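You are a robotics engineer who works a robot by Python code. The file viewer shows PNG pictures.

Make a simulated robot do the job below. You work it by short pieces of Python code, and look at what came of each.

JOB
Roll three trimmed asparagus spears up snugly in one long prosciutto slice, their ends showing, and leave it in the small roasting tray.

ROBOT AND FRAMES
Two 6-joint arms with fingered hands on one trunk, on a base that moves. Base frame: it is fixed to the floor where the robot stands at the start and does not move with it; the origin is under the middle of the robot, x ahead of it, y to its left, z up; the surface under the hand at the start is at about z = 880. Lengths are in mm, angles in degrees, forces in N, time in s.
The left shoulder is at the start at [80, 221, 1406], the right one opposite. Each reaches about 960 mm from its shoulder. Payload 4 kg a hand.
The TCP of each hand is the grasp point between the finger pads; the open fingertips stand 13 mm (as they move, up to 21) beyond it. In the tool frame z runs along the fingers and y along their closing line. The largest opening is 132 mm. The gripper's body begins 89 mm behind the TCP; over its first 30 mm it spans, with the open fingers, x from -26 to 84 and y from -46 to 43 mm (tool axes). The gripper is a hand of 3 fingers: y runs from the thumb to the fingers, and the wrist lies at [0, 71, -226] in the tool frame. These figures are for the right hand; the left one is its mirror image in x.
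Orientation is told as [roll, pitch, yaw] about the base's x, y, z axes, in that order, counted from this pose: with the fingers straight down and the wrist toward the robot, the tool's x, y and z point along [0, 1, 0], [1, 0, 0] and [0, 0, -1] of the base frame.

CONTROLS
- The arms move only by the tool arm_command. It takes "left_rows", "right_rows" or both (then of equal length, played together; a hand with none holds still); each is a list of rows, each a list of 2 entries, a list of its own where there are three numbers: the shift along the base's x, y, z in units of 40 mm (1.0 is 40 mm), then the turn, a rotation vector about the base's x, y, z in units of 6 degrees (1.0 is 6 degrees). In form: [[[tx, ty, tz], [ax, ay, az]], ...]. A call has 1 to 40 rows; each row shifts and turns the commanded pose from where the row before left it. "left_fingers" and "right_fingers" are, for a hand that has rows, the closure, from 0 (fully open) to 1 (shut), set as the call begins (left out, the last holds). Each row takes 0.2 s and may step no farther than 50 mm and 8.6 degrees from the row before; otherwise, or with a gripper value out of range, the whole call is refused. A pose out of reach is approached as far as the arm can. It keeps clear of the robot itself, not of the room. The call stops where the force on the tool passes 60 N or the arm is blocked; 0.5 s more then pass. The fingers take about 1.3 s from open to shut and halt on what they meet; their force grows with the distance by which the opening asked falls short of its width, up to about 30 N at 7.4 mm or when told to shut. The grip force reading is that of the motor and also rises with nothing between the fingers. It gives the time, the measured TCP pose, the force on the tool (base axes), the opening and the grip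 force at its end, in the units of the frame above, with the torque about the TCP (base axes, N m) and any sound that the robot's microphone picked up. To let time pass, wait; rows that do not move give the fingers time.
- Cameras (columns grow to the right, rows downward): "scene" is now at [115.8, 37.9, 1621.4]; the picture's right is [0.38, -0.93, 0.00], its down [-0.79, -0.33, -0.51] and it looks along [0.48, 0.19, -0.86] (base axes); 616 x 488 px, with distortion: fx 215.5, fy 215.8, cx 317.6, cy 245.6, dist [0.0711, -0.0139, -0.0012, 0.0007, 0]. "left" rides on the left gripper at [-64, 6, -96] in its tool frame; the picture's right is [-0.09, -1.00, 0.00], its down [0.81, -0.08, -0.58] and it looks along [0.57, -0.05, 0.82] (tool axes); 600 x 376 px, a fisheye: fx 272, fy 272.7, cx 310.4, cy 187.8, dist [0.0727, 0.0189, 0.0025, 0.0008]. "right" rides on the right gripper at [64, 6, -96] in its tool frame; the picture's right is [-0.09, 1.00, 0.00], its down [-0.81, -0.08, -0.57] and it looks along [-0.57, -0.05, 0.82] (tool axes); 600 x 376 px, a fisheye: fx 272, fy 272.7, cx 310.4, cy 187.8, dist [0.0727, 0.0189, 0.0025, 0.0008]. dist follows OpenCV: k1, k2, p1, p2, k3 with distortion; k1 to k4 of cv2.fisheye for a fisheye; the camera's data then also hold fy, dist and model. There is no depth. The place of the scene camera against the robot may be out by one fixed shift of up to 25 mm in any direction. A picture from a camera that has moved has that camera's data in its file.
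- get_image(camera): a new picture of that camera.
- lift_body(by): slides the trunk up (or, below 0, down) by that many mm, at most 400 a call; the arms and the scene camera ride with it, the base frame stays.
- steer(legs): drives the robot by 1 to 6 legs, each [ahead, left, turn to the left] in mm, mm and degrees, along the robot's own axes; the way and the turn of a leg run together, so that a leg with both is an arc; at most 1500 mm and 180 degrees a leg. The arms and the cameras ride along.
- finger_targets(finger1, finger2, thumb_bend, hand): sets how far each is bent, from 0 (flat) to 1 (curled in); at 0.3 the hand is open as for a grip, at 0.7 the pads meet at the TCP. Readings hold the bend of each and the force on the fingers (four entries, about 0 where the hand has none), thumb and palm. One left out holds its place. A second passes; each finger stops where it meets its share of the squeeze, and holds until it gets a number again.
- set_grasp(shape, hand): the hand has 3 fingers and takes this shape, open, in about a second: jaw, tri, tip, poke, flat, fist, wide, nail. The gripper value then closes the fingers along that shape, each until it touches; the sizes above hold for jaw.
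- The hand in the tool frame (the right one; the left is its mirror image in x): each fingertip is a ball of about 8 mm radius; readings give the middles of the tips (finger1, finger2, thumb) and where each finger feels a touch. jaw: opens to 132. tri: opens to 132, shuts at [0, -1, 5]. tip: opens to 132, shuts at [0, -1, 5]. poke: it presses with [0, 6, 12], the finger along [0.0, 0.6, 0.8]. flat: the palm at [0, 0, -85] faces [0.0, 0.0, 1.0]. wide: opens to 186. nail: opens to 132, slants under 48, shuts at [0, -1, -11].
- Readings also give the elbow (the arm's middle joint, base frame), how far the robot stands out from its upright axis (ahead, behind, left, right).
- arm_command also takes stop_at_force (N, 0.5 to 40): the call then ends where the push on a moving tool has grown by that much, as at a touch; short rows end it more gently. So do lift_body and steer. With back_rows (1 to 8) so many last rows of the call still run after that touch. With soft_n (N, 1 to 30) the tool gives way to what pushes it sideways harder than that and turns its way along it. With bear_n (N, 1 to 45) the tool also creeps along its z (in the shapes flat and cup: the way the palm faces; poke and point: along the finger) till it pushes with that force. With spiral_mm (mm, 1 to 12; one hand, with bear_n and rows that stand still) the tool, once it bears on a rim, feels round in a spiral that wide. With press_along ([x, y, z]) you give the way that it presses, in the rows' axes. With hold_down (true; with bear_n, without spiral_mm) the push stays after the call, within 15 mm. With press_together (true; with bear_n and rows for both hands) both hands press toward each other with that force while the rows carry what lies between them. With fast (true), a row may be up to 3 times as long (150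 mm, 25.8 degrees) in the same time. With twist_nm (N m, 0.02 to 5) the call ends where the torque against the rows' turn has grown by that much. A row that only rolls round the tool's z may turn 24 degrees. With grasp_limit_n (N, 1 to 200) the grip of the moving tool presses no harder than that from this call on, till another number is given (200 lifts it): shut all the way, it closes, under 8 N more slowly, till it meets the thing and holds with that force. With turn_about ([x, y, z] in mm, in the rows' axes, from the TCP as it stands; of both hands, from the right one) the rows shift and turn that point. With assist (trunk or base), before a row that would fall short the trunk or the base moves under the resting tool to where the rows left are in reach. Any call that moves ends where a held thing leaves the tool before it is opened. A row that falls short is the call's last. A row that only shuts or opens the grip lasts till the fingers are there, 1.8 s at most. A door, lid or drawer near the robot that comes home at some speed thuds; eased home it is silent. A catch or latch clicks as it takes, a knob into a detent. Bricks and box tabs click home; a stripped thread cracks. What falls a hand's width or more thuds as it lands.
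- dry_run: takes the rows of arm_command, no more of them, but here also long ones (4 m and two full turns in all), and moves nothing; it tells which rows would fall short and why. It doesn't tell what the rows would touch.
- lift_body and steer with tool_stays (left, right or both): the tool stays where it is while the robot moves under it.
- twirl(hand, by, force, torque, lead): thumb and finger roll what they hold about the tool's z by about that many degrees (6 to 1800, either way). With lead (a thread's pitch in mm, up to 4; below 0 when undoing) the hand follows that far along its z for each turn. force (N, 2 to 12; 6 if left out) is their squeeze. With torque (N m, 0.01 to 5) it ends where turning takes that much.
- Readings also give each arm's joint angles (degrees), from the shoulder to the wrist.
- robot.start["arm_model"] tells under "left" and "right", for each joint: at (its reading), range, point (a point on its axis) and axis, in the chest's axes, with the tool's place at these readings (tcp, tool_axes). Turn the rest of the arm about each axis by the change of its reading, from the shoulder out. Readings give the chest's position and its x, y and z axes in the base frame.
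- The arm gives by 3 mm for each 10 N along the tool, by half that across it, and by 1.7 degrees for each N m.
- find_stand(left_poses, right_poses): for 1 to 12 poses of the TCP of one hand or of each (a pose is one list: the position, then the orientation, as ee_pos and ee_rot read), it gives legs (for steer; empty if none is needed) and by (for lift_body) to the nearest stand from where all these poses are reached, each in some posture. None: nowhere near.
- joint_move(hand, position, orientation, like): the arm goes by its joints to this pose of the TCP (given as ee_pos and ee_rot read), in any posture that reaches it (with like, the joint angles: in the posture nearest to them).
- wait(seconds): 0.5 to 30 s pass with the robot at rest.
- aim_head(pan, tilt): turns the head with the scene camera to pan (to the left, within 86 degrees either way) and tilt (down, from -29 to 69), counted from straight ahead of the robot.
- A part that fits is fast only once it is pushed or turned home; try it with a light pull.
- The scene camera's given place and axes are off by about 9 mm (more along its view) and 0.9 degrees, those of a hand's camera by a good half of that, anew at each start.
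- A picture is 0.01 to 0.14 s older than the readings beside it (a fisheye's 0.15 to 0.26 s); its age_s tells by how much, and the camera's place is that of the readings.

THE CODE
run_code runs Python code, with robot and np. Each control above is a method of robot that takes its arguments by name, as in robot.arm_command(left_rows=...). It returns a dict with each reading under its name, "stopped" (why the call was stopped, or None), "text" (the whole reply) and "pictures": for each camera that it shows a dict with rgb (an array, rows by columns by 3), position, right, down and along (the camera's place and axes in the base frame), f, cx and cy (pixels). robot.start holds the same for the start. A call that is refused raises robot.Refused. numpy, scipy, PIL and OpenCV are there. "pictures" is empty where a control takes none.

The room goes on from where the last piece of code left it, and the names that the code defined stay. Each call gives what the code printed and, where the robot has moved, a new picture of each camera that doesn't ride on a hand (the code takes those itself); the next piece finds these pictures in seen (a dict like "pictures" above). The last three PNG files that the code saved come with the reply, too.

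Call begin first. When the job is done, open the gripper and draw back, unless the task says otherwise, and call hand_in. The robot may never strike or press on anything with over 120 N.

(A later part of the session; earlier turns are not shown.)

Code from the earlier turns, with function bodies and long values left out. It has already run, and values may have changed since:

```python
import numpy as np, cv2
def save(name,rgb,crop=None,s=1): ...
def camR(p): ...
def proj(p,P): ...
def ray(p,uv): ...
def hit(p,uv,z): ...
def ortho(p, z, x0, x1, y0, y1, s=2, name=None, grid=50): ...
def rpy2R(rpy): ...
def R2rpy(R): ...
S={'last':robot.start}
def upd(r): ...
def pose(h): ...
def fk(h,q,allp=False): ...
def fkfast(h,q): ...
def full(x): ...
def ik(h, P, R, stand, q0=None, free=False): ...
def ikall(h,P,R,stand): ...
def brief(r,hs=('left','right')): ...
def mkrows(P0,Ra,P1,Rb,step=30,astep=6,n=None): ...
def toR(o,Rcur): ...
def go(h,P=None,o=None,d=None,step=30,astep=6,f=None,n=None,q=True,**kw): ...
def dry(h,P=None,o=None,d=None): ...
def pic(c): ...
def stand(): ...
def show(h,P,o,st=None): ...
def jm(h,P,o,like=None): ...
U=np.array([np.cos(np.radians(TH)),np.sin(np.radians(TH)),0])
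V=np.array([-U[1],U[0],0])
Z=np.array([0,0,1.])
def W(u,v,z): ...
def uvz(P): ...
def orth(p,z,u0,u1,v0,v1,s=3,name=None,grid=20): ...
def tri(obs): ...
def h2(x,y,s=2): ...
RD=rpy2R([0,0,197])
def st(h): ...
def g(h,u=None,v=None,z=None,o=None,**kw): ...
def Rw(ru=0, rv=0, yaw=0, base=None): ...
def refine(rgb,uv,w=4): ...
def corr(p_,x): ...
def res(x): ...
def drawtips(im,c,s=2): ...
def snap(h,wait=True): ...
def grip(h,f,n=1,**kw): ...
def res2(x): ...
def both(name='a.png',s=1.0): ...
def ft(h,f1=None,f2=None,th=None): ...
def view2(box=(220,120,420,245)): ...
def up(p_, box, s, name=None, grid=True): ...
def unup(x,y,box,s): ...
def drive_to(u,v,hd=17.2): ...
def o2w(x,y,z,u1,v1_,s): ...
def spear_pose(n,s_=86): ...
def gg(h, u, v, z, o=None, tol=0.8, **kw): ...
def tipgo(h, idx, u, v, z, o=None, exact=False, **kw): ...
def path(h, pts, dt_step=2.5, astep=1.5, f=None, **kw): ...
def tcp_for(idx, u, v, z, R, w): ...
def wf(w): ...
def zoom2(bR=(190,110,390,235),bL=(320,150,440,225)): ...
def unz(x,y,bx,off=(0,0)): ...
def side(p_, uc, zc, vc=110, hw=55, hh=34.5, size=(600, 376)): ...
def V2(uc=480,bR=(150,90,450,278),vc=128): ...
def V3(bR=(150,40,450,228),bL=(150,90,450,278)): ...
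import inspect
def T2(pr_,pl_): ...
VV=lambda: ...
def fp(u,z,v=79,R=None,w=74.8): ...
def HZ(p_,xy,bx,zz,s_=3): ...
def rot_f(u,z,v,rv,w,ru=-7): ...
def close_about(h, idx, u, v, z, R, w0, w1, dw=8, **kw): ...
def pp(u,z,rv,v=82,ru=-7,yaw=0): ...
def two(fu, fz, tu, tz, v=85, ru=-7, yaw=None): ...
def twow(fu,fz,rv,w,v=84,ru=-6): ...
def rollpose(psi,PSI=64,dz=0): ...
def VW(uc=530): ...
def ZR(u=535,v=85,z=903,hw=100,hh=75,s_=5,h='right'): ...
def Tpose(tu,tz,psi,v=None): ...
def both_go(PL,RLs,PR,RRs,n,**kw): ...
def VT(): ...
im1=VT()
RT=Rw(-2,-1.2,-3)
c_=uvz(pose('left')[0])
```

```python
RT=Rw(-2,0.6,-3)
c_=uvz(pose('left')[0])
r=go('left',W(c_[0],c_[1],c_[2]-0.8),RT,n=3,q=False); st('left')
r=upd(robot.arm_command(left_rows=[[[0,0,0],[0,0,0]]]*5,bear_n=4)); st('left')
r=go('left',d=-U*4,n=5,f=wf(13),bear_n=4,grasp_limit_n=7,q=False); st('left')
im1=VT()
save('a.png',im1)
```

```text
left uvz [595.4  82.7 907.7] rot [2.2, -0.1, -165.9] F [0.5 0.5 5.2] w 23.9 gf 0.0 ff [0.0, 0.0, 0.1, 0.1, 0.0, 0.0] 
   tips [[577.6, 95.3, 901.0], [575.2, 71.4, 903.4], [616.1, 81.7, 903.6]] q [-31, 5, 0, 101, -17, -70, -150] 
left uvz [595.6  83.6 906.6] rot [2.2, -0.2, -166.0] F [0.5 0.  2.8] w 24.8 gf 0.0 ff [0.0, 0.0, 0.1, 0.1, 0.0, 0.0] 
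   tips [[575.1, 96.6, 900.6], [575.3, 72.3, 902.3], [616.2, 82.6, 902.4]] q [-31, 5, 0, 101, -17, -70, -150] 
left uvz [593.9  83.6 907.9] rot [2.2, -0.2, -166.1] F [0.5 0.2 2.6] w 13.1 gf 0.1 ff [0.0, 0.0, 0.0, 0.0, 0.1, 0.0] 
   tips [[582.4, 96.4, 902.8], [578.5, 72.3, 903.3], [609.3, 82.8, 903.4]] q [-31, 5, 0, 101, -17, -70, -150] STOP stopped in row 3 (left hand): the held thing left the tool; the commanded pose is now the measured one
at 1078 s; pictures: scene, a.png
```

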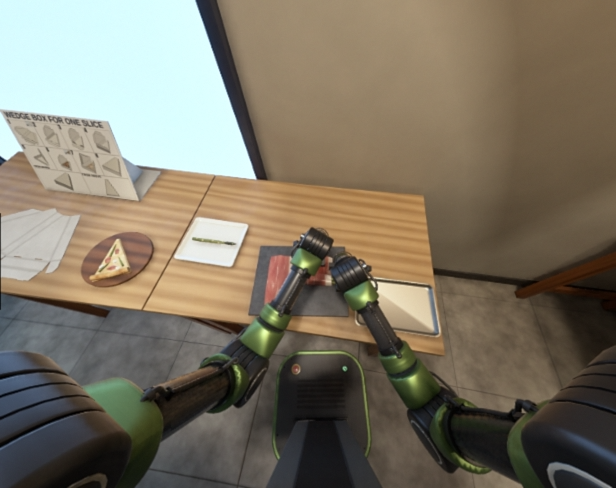

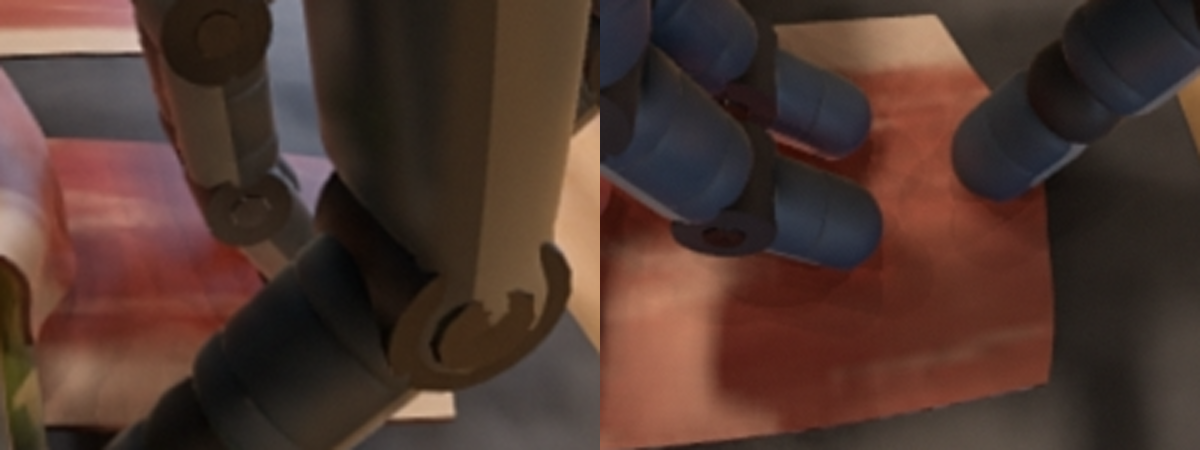

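```python
RT=Rw(-1,1.4,-3)
r=g('left',594,83.5,913,RT,step=2,quiet=True)
r=g('left',596.5,83.5,913,RT,n=3,f=wf(33),quiet=True)
r=g('left',597,83.5,903,RT,step=0.9,stop_at_force=1.5,quiet=True)
r=upd(robot.arm_command(left_rows=[[[0,0,0],[0,0,0]]]*9,bear_n=6)); r=upd(robot.wait(seconds=1)); st('left')
save('a.png',VT())
```

```text
left uvz [597.7  82.7 908.5] rot [1.0, -1.5, -165.9] F [ 0.7 -0.2  0. ] w 33.0 gf 0.0 ff [0.1, 0.1, 0.0, 0.1, 0.0, 0.0] 
   tips [[574.4, 95.7, 903.4], [573.2, 71.1, 904.4], [623.4, 80.8, 903.5]] q [-32, 7, 0, 100, -17, -72, -151] STOP stopped in row 8 (left hand): the force on the tool changed by as much as was asked; the commanded pose now lies on the row's line, as far along as the tool got
left uvz [597.7  83.2 907.6] rot [1.0, -1.3, -165.9] F [-0.6  1.8  6.3] w 34.2 gf 0.0 ff [0.1, 0.1, 0.0, 0.0, 4.8, 0.1] 
   tips [[573.4, 96.6, 902.9], [572.4, 71.8, 902.8], [621.8, 81.6, 903.2]] q [-32, 7, 0, 99, -18, -71, -151]
at 1089 s; pictures: scene, a.png
```

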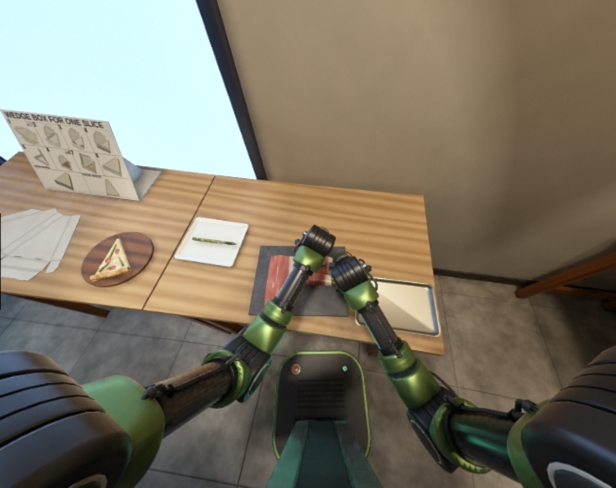

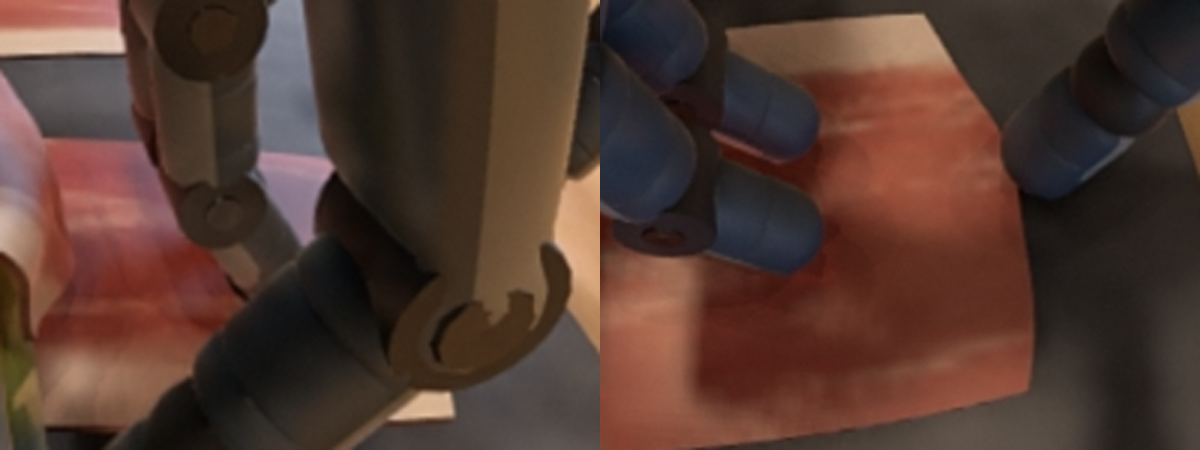

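```python
RT=Rw(-1,0.9,-3)
r=go('left',None,RT,n=4,bear_n=6,q=False); st('left')
r=go('left',d=-U*1,n=4,f=wf(22),bear_n=6,grasp_limit_n=7.5,q=False); st('left')
im1=VT()
save('a.png',im1)
```

```text
left uvz [597.2  83.8 907.2] rot [1.0, -0.8, -165.8] F [ 0.1 -1.1  6.7] w 31.7 gf 0.2 ff [0.0, 0.1, 0.1, 0.0, 4.3, 0.0] 
   tips [[574.0, 96.8, 901.8], [572.6, 72.7, 902.6], [623.6, 82.6, 901.5]] q [-32, 6, 0, 100, -18, -71, -151] 
left uvz [595.2  83.5 905.8] rot [0.9, -1.2, -165.9] F [-2.7  1.   7.6] w 18.6 gf 1.4 ff [0.1, 0.0, 0.0, 0.0, 0.7, 0.1] 
   tips [[577.9, 96.8, 902.5], [580.3, 72.4, 902.7], [609.7, 82.3, 902.1]] q [-32, 6, 0, 100, -18, -71, -151]
at 1096 s; pictures: scene, a.png
```

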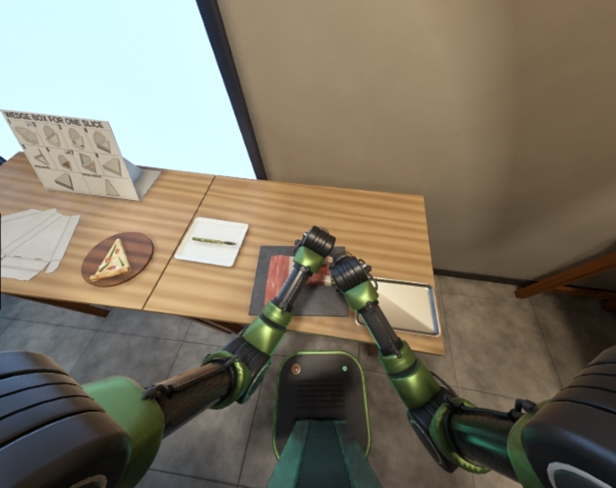

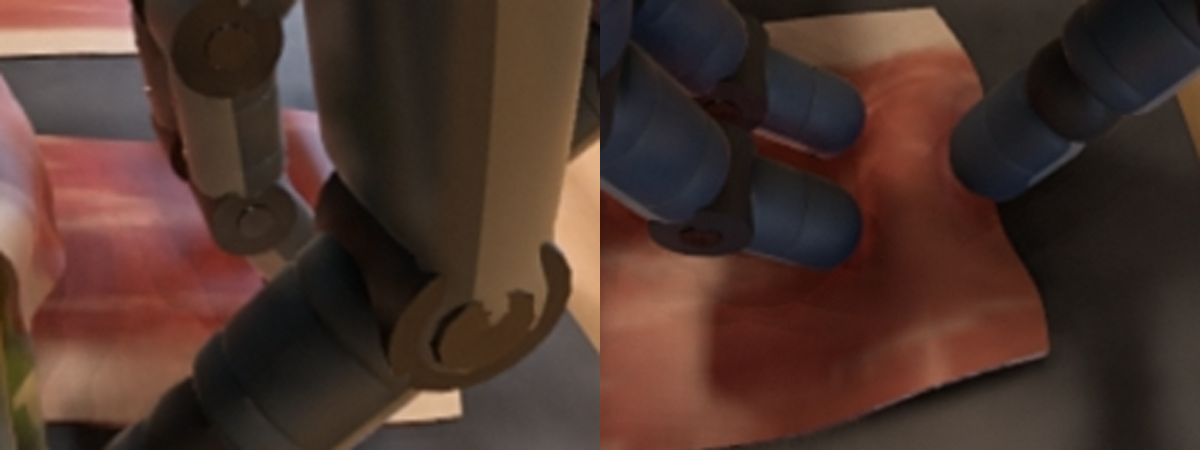

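```python
r=go('left',d=-U*3,n=5,f=wf(7),bear_n=4,grasp_limit_n=6,q=False); st('left')
im1=VT()
r=grip('left',1.0,n=6,grasp_limit_n=3); st('left')
c_=uvz(pose('left')[0])
r=g('left',c_[0]-1.5,c_[1],c_[2]+14,RT,step=2)
im2=VT()
save('a.png',np.vstack([im1,im2]))
```

```text
left uvz [592.   82.3 906.1] rot [0.9, -1.2, -165.9] F [-1.5  0.5  2.2] w 14.3 gf 6.3 ff [0.0, 0.0, 0.0, 0.0, 0.0, 0.1] 
   tips [[579.2, 94.4, 901.3], [580.5, 70.6, 902.7], [602.4, 81.6, 903.7]] q [-32, 6, 0, 100, -18, -71, -150] 
left uvz [592.7  82.7 906. ] rot [0.9, -1.2, -165.9] F [-1.7  1.2  4.2] w 5.4 gf 3.3 ff [0.0, 0.1, 0.0, 0.1, 0.1, 0.1] 
   tips [[582.8, 95.3, 900.9], [582.6, 70.1, 901.5], [601.2, 82.4, 903.0]] q [-32, 6, 0, 100, -18, -71, -150] 
left uvz [590.4  82.2 917.9] rot [0.9, -0.7, -165.9] F [-0.8  0.1  0.4] w 3.1 gf 2.5 ff [0.1, 0.0, 0.1, 0.0, 0.1, 0.0] 
   tips [[581.4, 94.7, 912.7], [580.9, 70.6, 914.5], [599.0, 81.8, 915.0]] q [-32, 6, 0, 102, -18, -73, -151]
at 1106 s; pictures: scene, a.png
```

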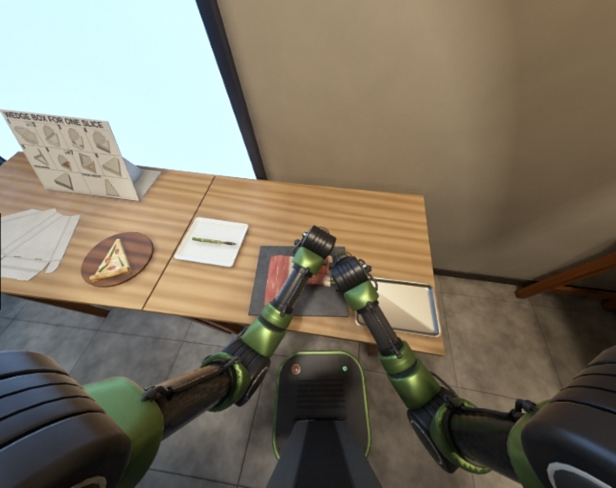

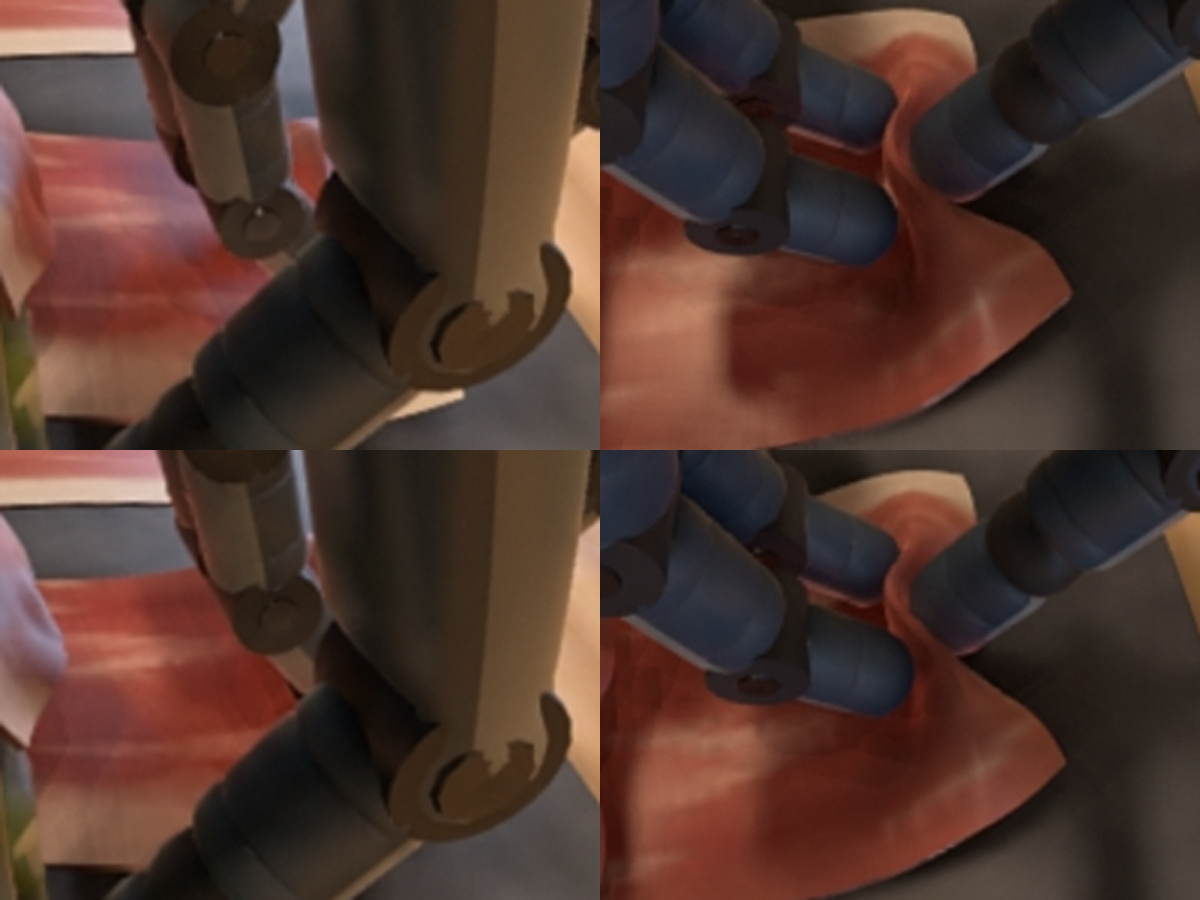

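```python
bxR=(170,0,420,250)
save('a.png',np.hstack([up(S['R'],bxR,3),cv2.resize(up(S['L'],(330,126,580,376),1)[:,::-1],(750,750),interpolation=cv2.INTER_CUBIC)]))
save('c.png',side(S['R'],510,912,40,hw=40,hh=25,size=(960,600))); st('right')
```

```text
right uvz [506.3  14.  908.2] rot [0.3, 0.0, -163.8] F [-0.  -0.4  0.4] w 25.0 gf 4.0 ff [2.1, 1.4, 0.0, 0.0, 3.7, 0.0] 
   tips [[485.1, 1.7, 904.2], [486.0, 26.3, 903.0], [526.6, 14.2, 904.0]] q [-29, -12, 0, 119, -20, -72, -150]
at 1106 s; pictures: a.png, c.png
```

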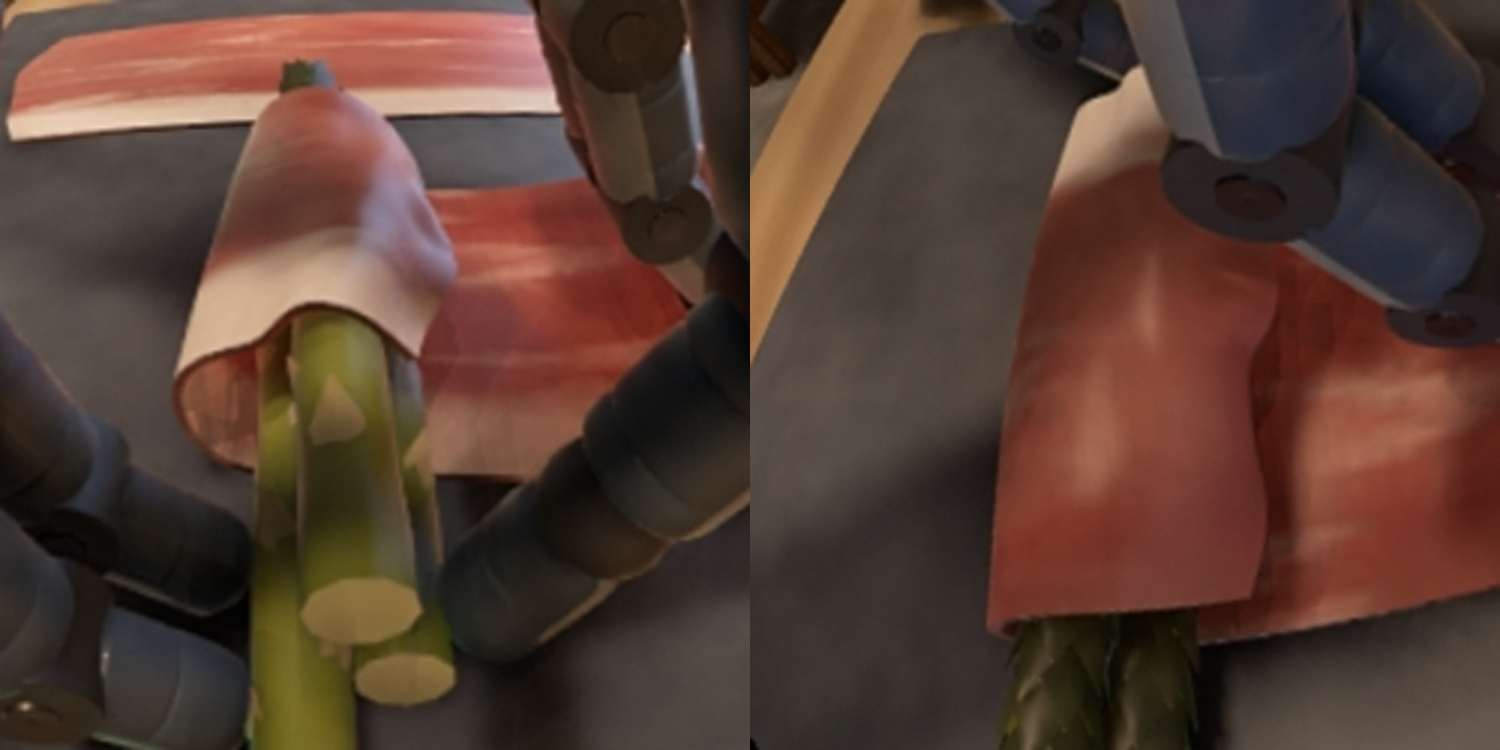

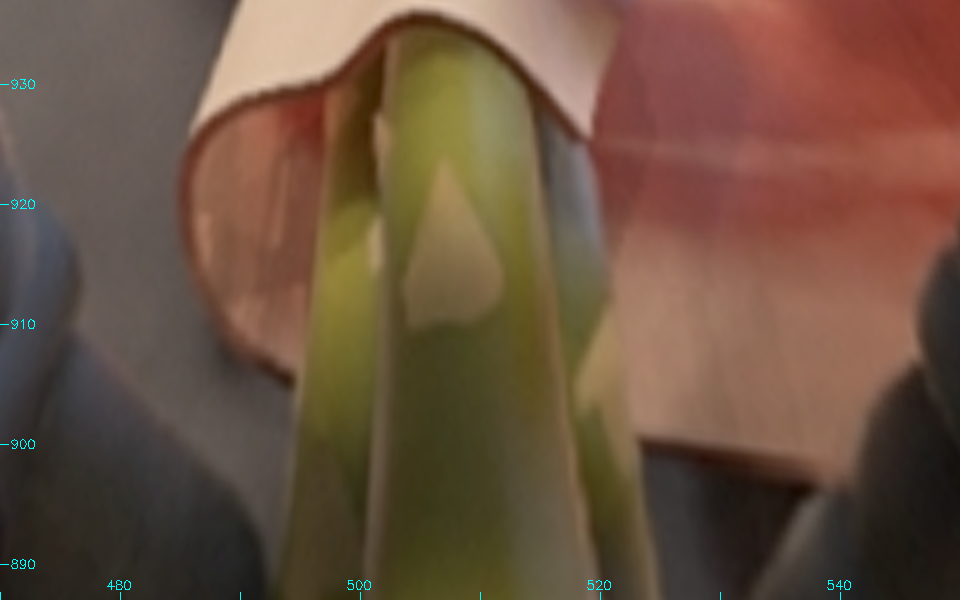

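```python
def VB():
    a=snap('right'); b=snap('left',False); S['R'],S['L']=a,b
    return np.hstack([up(a,(170,0,420,200),2.4)[:480],cv2.resize(up(b,(225,126,537,376),1)[:,::-1],(600,480),interpolation=cv2.INTER_CUBIC)])
r=g('left',596,87,916,Rw(-1,2,-1),step=1.3,astep=0.6)
im1=VB()
r=g('left',600,90,916,Rw(-1,3,0),step=1.3,astep=0.6)
im2=VB(); st('right')
save('a.png',np.vstack([im1,im2]))
```

```text
left uvz [595.   86.8 919. ] rot [1.3, -1.7, -164.0] F [0.4 0.3 0. ] w 2.6 gf 3.5 ff [0.1, 0.1, 0.0, 0.0, 0.1, 0.0] 
   tips [[585.4, 99.0, 913.9], [585.7, 74.9, 914.6], [603.5, 86.7, 915.9]] q [-31, 7, 0, 101, -18, -74, -150] 
   !! short by 3.2
clock: 1110.0
left_ee_pos: [543.6, 257.0, 919.0]
left_ee_rot: [1.3, -1.7, -164.0]
left_ft_force: [0.3, 0.4, 0.0]
left_torque: [0.06, 0.01, 0.0]
left_width: 2.6
left_finger_force: 3.5
left_shape: jaw
left_bend: [0.7, 0.7, 0.72]
left_finger forces: [0.1, 0.1, 0.0, 0.0, 0.1, 0.0]
left_fingertips: [[-12.1, 9.6, 5.1], [12.0, 8.9, 4.9], [-0.1, -8.6, 2.8]]
left_joint angles: [-31.1, 6.6, 0.0, 101.3, -17.
left uvz [600.4  91.1 914.8] rot [1.3, -3.0, -163.0] F [-0.1 -0.3 -0.7] w 2.7 gf 3.0 ff [0.0, 0.0, 0.0, 0.0, 0.0, 0.0] 
   tips [[590.5, 103.0, 909.9], [591.2, 78.9, 910.6], [608.8, 91.1, 911.6]] q [-30, 8, 0, 100, -17, -74, -150] 
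right uvz [506.3  14.  908.2] rot [0.3, 0.0, -163.8] F [ 0.6 -0.6 -0.9] w 25.0 gf 4.3 ff [2.0, 1.6, 0.0, 0.1, 3.7, 0.0] 
   tips [[485.1, 1.7, 904.2], [486.0, 26.3, 903.0], [526.6, 14.2, 904.0]] q [-29, -12, 0, 119, -20, -72, -150]
at 1114 s; pictures: scene, a.png
```

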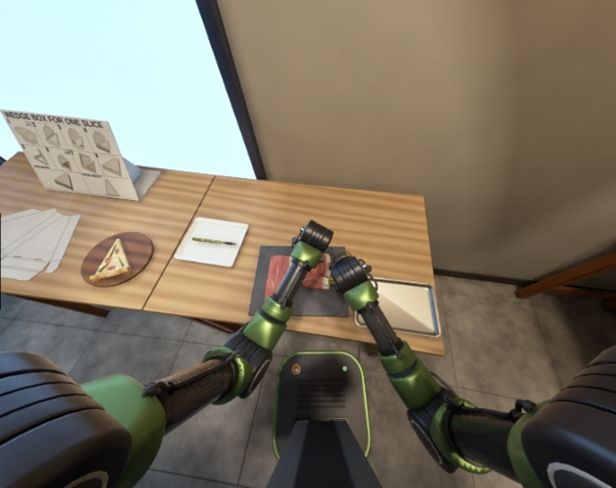

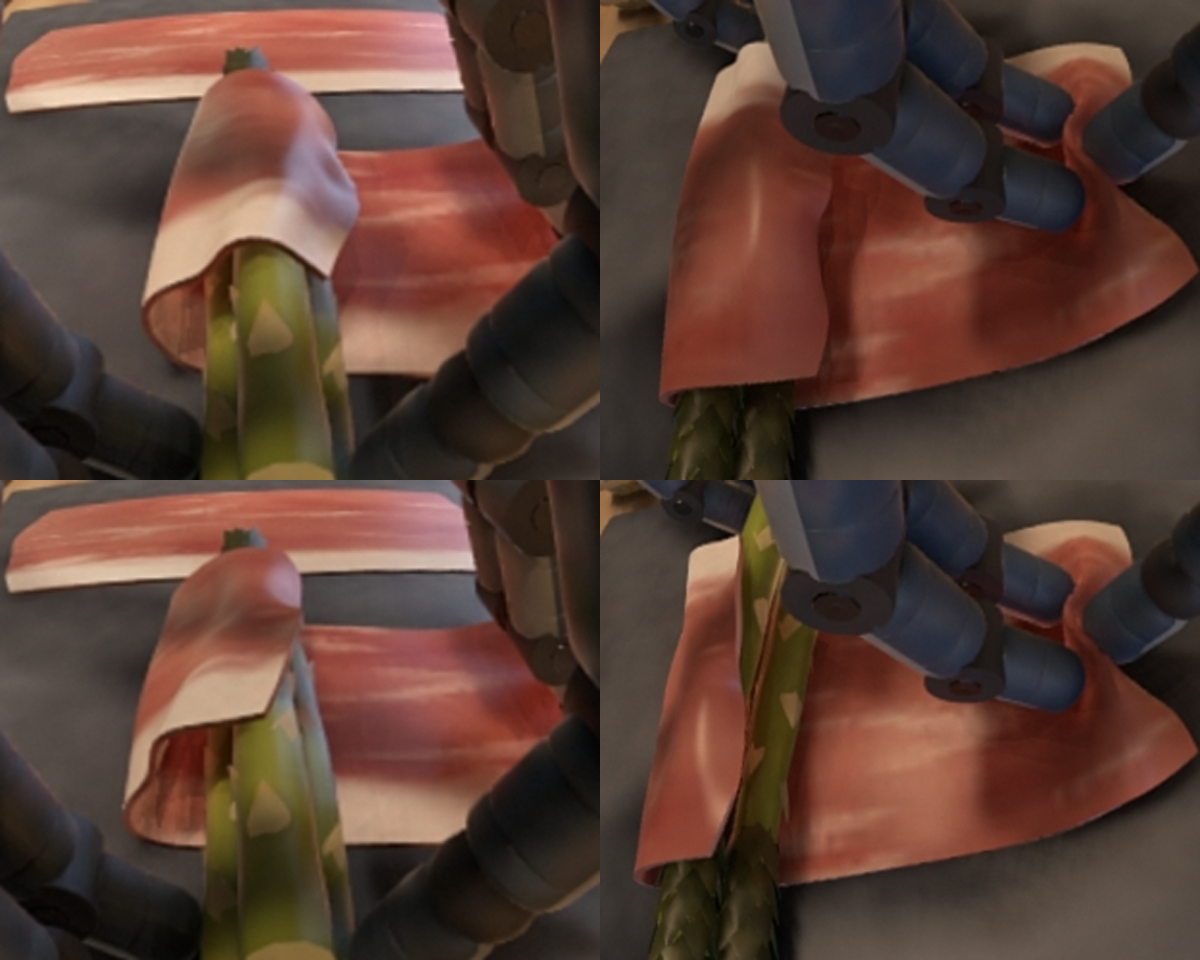

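```python
r=g('left',602,91,910.5,Rw(-1,2,0),step=1.5,quiet=True)
r=g('left',603,91,911.5,Rw(-1,2,0),n=3,f=wf(16),grasp_limit_n=200,quiet=True)
r=g('left',606,91,916,Rw(-1,2,0),n=3,f=wf(40),quiet=True)
r=g('left',590,92,965,Rw(-3,0,0),step=7,f=wf(110),quiet=True)
r=g('left',530,92,975,Rw(-8,0,0),step=8,f=wf(125))
im1=VV()
save('a.png',np.hstack([S['R']['rgb'][::-1,::-1],S['L']['rgb'][::-1,::-1][:,::-1]]))
save('b.png',orth(S['L'],892.7,410,665,0,190,3.6))
```

```text
left uvz [527.6  92.  975.1] rot [8.0, -0.1, -163.0] F [-0.3  0.2 -0.5] w 124.6 gf 0.1 ff [0.0, 0.1, 0.0, 0.0, 0.0, 0.1] 
   tips [[456.3, 102.9, 968.6], [457.5, 80.0, 971.4], [599.9, 92.1, 970.9]] q [-33, -2, 0, 121, -15, -81, -147]
at 1125 s; pictures: scene, a.png, b.png
```

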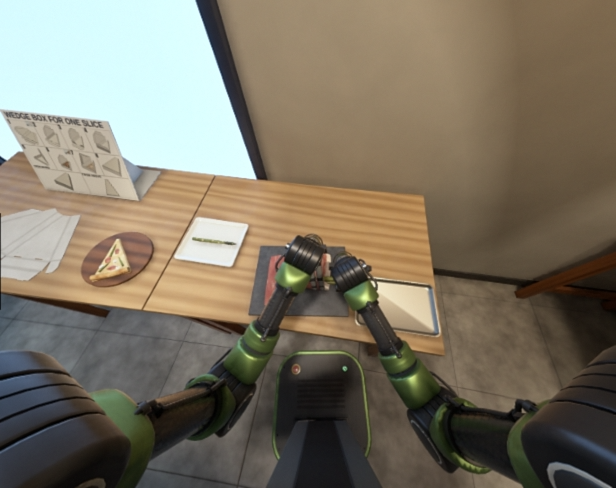

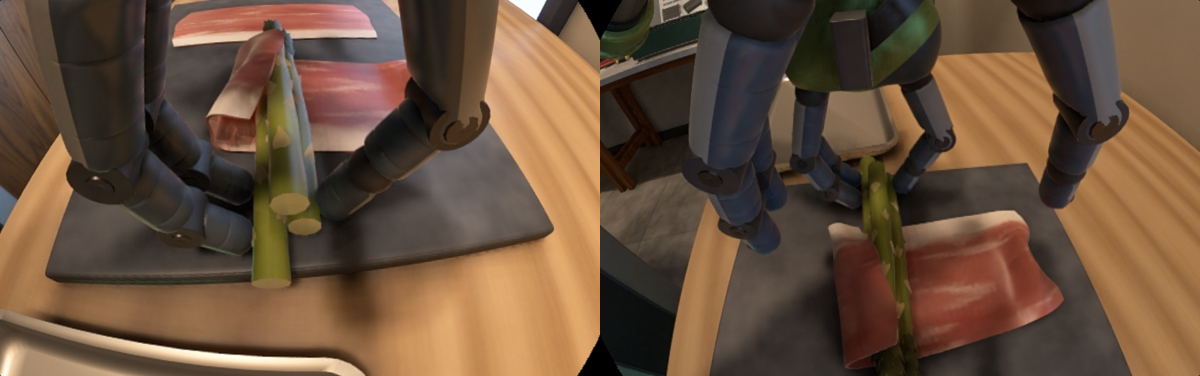

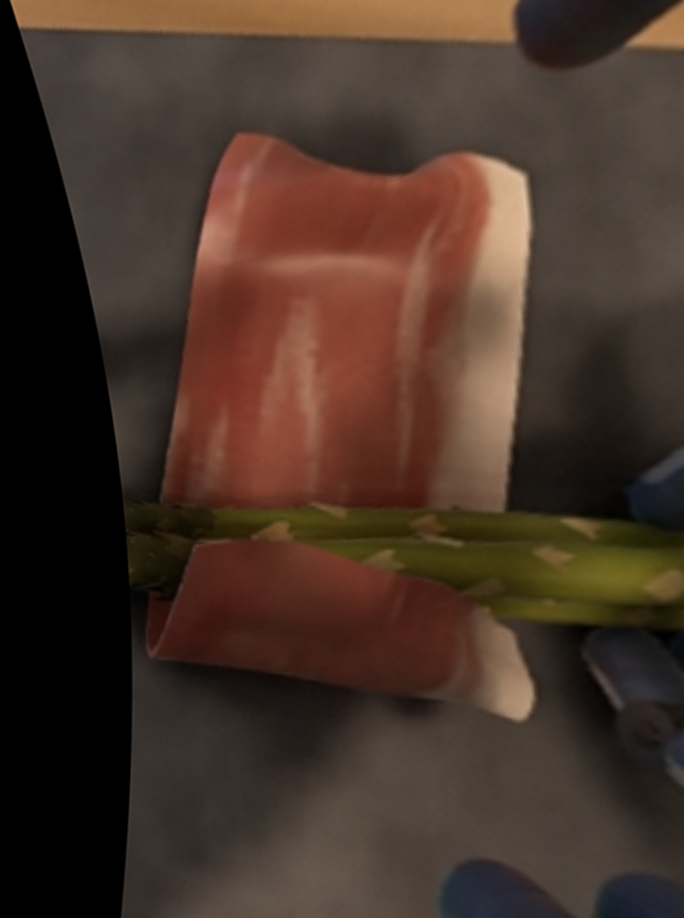

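```python
OLD=dict(U=U.copy(),V=V.copy(),RD=RD.copy(),W=W,uvz=uvz)
ORG=np.array(W(509,97,0),float)
_t=np.radians(10.5); U=np.array([np.cos(_t),np.sin(_t),0]); V=np.array([-np.sin(_t),np.cos(_t),0]); RD=rpy2R([0,0,190.5])
ORG0=ORG-509*U-85*V
def W(u,v,z): return ORG0+u*U+v*V+z*Z
def uvz(P):
    P=np.array(P,float)-ORG0; return np.array([P@U,P@V,P[...,2]]).T if P.ndim>1 else np.array([P@U,P@V,P[2]])
def dirw(d): d=np.array(d,float); return np.array([d@U,d@V,d[2]])
def orth(p,z,u0,u1,v0,v1,s=3,name=None,grid=20):
    q=dict(p); q['position']=uvz(p['position'])
    for k in ('right','down','along'): q[k]=dirw(p[k])
    return ortho(q,z,u0,u1,v0,v1,s,name,grid)
src=inspect.getsource(side).replace("P=UU[...,None]*U","P=ORG0+UU[...,None]*U"); exec(src)
YW=0
def old2new(u,v): return np.round(uvz(u*OLD['U']+v*OLD['V'])[:2],1)
print('spare edge',old2new(412,183),old2new(615,183),'tray centre',old2new(412,-173))
st('left'); st('right')
save('b.png',orth(S['L'],892.7,420,660,-30,190,3.6))
save('a.png',orth(S['R'],899.5,440,560,-30,190,4))
```

```text
spare edge [402.9 159.5] [604.6 182.4] tray centre [ 443.2 -194.2]
left uvz [528.2  82.3 975.1] rot [8.1, -0.1, -163.0] F [ 13.5 -69.4   0.5] w 124.6 gf 0.1 ff [0.0, 0.0, 0.1, 0.0, 0.0, 0.0] 
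   tips [[456.1, 85.1, 968.6], [459.9, 62.5, 971.5], [600.0, 90.6, 970.9]] q [-33, -2, 0, 121, -15, -81, -147] 
right uvz [5.166e+02 1.000e-01 9.085e+02] rot [0.3, 0.0, -163.8] F [ 14.  -68.6  -0.5] w 24.5 gf 3.8 ff [1.6, 1.6, 0.0, 0.1, 3.5, 0.0] 
   tips [[495.8, -13.5, 902.6], [495.0, 10.1, 903.3], [536.7, 2.6, 904.3]] q [-29, -12, 0, 119, -20, -72, -150]
at 1125 s; pictures: b.png, a.png
```

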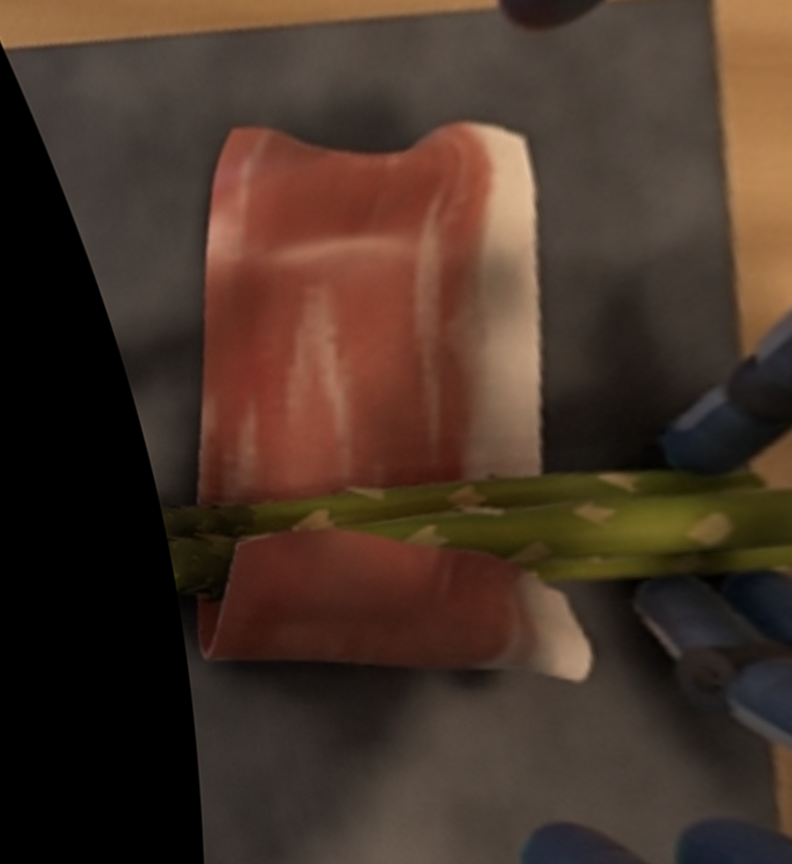

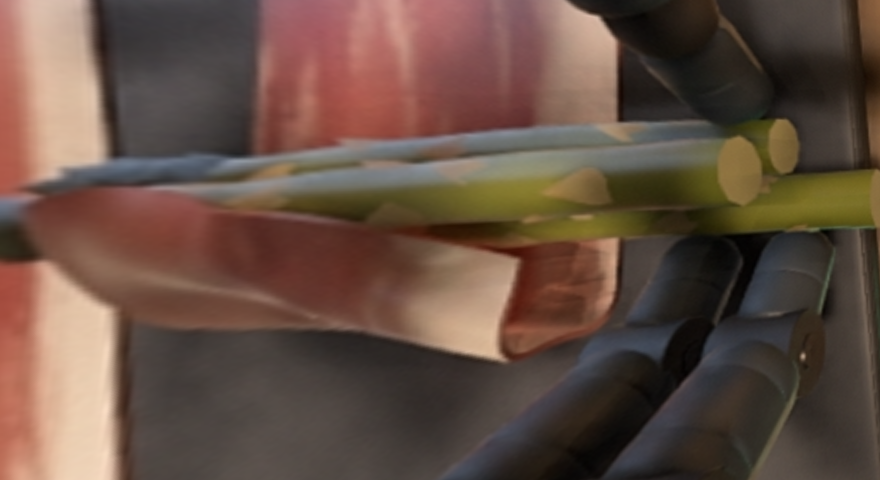

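```python
exec(inspect.getsource(st).replace("uvz(r[h+'_ft_force'])","dirw(r[h+'_ft_force'])"))
np.set_printoptions(suppress=True)
RL=Rw(-7,-5,0)
r=g('left',*fp(476,945,v=85,R=RL),step=8,astep=2.5,f=wf(74.8),quiet=True)
r=gg('left',*fp(476,928,v=85,R=RL),step=3)
r=path('left',[fp(474,920.5,85),fp(468,916,85),fp(460,910,85),fp(450,905,85)],dt_step=2)
im1=VV(); save('a.png',im1)
```

```text
left uvz [494.9  86.1 916. ] rot [7.3, 5.1, -169.7] F [-0.2  0.4  0.6] w 74.4 gf 0.1 ff [0.1, 0.1, 0.0, 0.0, 0.1, 0.0] 
   tips [[450.0, 96.8, 905.7], [450.5, 74.1, 908.2], [541.2, 85.4, 916.5]] q [-36, -13, 0, 120, -17, -64, -147]
at 1138 s; pictures: scene, a.png
```

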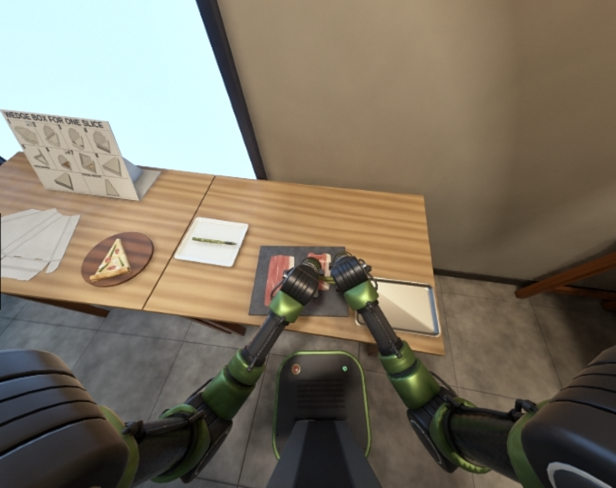

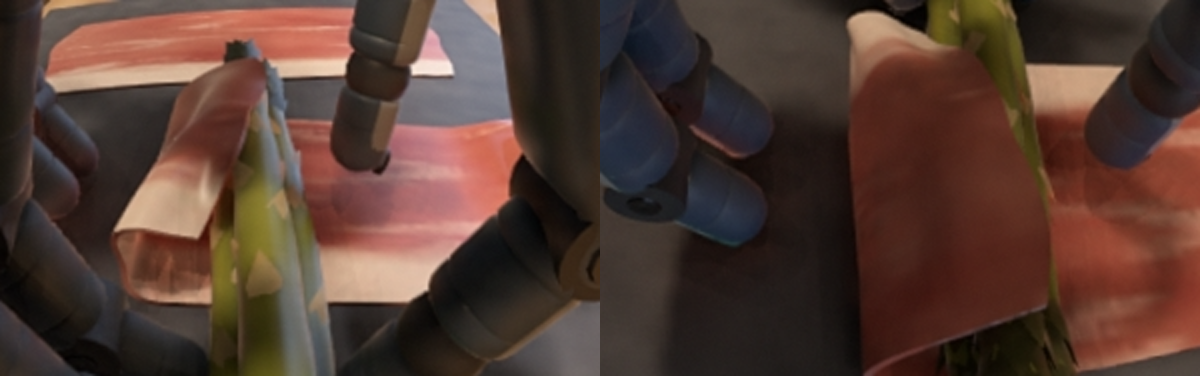

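```python
def fq(u,z,rv,w=62,v=85,ru=-6): 
    R=Rw(ru,rv,0); return (*tcp_for('f',u,v,z,R,w),R)
r=path('left',[fq(452,925,-3,74),fq(470,936,5),fq(487,931,10)],dt_step=5,astep=2.5,f=wf(62))
r=path('left',[fq(487,919.5,10)],dt_step=1.5)
im1=VV()
r=path('left',[fq(476,917,8),fq(463,912,3),fq(451,906,-4)],dt_step=2,astep=1.5)
im2=VV(); save('a.png',np.vstack([im1,im2]))
```

```text
left uvz [525.   86.3 927.6] rot [6.0, -9.8, -169.6] F [-0.8 -0.1 -0.3] w 61.9 gf 0.0 ff [0.1, 0.0, 0.1, 0.0, 0.1, 0.1] 
   tips [[485.5, 97.8, 928.9], [485.8, 75.0, 931.1], [564.3, 85.8, 916.9]] q [-30, 0, 0, 111, -7, -82, -155] 
left uvz [526.9  85.1 917.2] rot [6.0, -10.4, -169.7] F [-0.2  0.3  0. ] w 61.9 gf 0.1 ff [0.1, 0.0, 0.0, 0.1, 0.0, 0.1] 
   tips [[487.4, 96.6, 918.9], [487.7, 73.8, 921.1], [566.0, 84.4, 906.1]] q [-30, 1, 0, 110, -7, -81, -155] 
left uvz [489.3  84.9 915.4] rot [5.7, 3.8, -169.3] F [ 0.3  1.1 -0.1] w 61.9 gf 0.1 ff [0.0, 0.1, 0.0, 0.1, 0.1, 0.0] 
   tips [[450.5, 96.2, 907.5], [450.4, 73.4, 909.5], [529.9, 84.6, 914.2]] q [-37, -12, 0, 120, -18, -67, -146]
at 1152 s; pictures: scene, a.png
```

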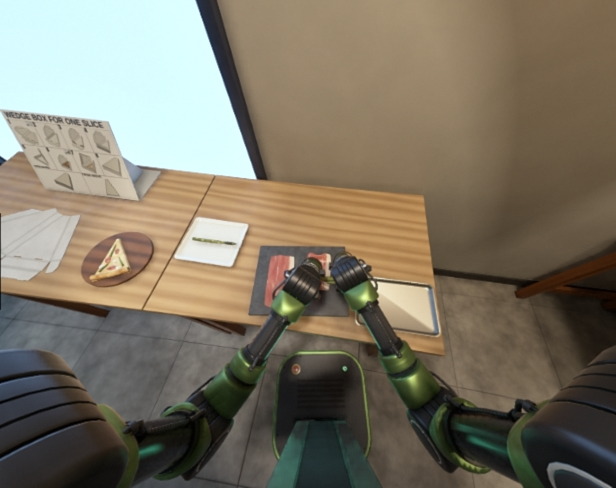

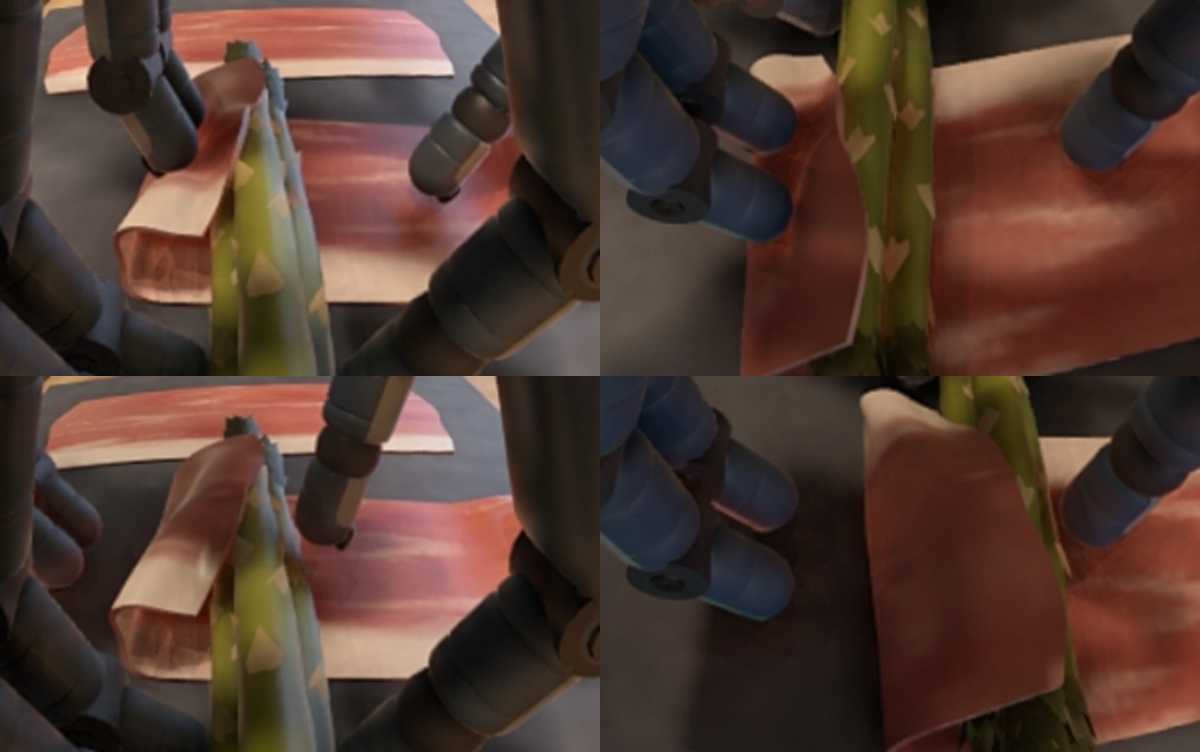

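```python
r=path('left',[fq(455,928,-8,62,92),fq(478,933,-15,50,95),fq(488,929,-20,50,95)],dt_step=5,astep=2.5,f=wf(50))
r=path('left',[fq(488.5,915.5,-22,50,95)],dt_step=1.5)
im1=VV()
bxR=(170,0,420,250); bxL=(170,126,420,376)
save('a.png',np.hstack([up(S['R'],bxR,3),up(S['L'],bxL,3)]))
```

```text
left uvz [518.6  95.6 945.1] rot [6.0, 20.0, -169.5] F [ 0.5 -0.2 -0.3] w 49.9 gf 0.1 ff [0.0, 0.0, 0.0, 0.0, 0.1, 0.0] 
   tips [[490.1, 106.7, 927.9], [488.8, 83.1, 930.2], [551.2, 95.2, 952.5]] q [-38, -18, 0, 123, -29, -52, -141] 
left uvz [518.4  96.9 931.7] rot [6.2, 22.0, -169.3] F [-1.2  0.1 -0.1] w 49.9 gf 0.1 ff [0.0, 0.0, 0.0, 0.0, 0.0, 0.0] 
   tips [[490.6, 108.0, 913.5], [489.2, 84.3, 915.8], [550.8, 96.7, 940.3]] q [-39, -19, 0, 121, -33, -48, -137]
at 1161 s; pictures: scene, a.png
```

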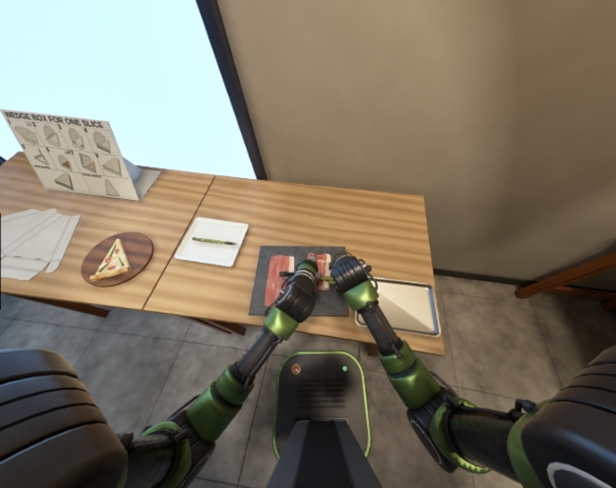

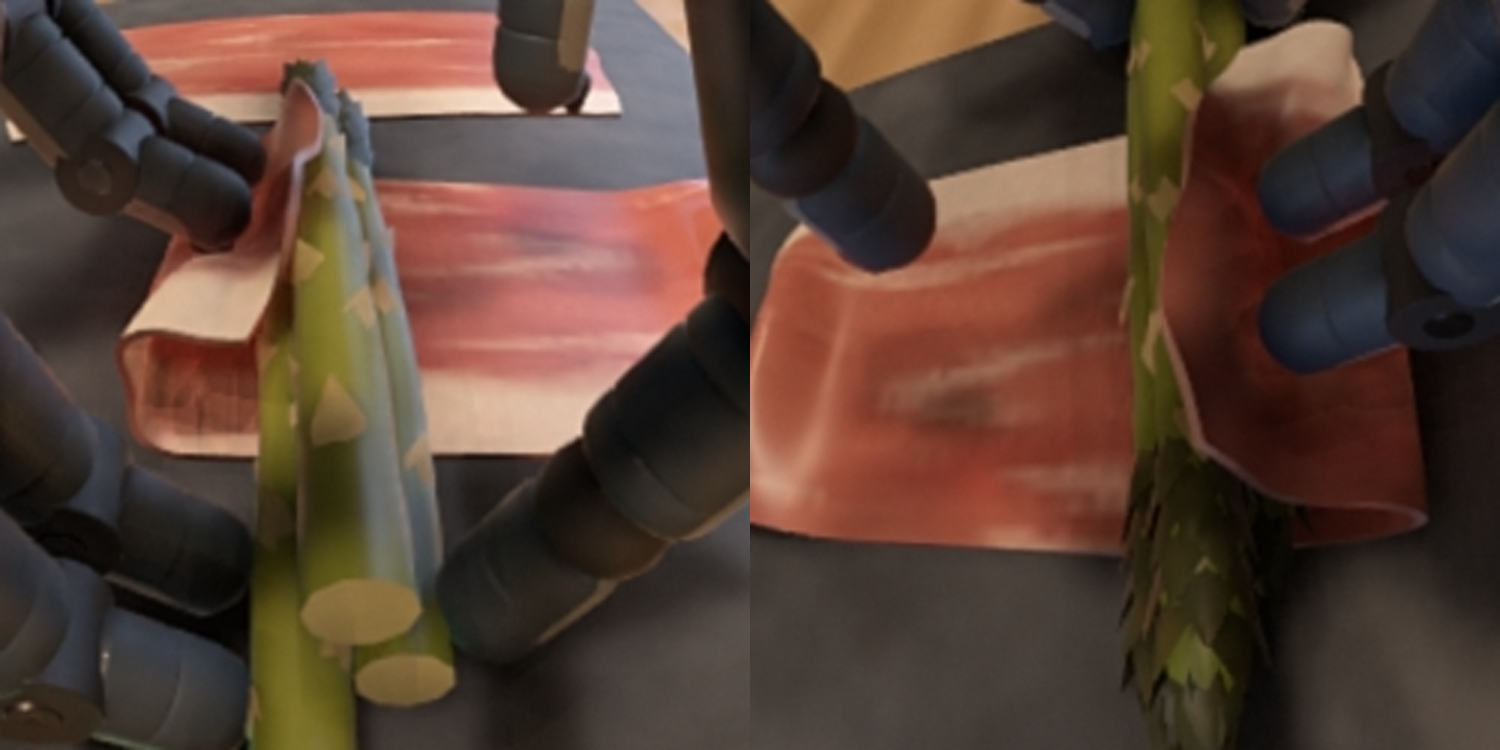

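```python
print('left corner',T2((300,85),(450,447)))
for a_ in ((322,120),(320,143),(300,165)):
    print(a_,[T2(a_,b_) for b_ in ((425,370),(413,320),(417,260),(432,190))])
```

```text
left corner (array([503.7, 131.6, 921.9]), [1.0, 1.8])
(322, 120) [(array([508.9, 118.2, 919. ]), [1.4, 2.1]), (array([509.6, 111.6, 922.1]), [0.8, 1.1]), (array([509.1, 103.6, 925.6]), [2.2, 3.0]), (array([507.7,  94. , 929.5]), [5.5, 6.9])]
(320, 143) [(array([509.3, 115.8, 914.8]), [0.1, 0.1]), (array([510. , 109. , 918.3]), [0.7, 1.0]), (array([509.5, 100.8, 922. ]), [0.7, 1.0]), (array([508.1,  91.1, 926.3]), [4.2, 5.1])]
(300, 165) [(array([507.5, 113.6, 911.4]), [4.4, 6.4]), (array([508.3, 106.8, 915.1]), [5.0, 6.9]), (array([507.9,  98.5, 919.1]), [3.5, 4.5]), (array([506.5,  88.7, 923.6]), [0.0, 0.0])]
at 1161 s; pictures: none, as the robot has not moved
```

```python
r=path('left',[fq(490.5,917,-14,50,95),fq(492.8,921,-3,50,94)],dt_step=2,astep=2)
close_about('left','f',492.8,94,921,Rw(-6,-2,0),50,26,dw=6)
im1=VV()
save('a.png',np.hstack([up(S['R'],bxR,3),up(S['L'],bxL,3)]))
```

```text
left uvz [525.4  93.6 928. ] rot [6.3, 3.5, -169.4] F [ 0.3  0.  -0.5] w 49.9 gf 0.1 ff [0.0, 0.0, 0.0, 0.0, 0.0, 0.0] 
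   tips [[493.3, 104.7, 919.6], [492.7, 81.0, 922.2], [558.8, 93.3, 925.8]] q [-32, -8, 0, 118, -14, -68, -152] 
left uvz [512.3  93.3 927. ] rot [6.3, 2.1, -169.3] F [-0.5 -0.4  1. ] w 24.9 gf 0.1 ff [0.0, 0.0, 0.0, 0.0, 0.0, 0.0] 
   tips [[493.3, 104.3, 919.6], [493.8, 80.9, 922.8], [531.9, 92.2, 924.4]] q [-33, -9, 0, 119, -14, -69, -152]
at 1173 s; pictures: scene, a.png
```

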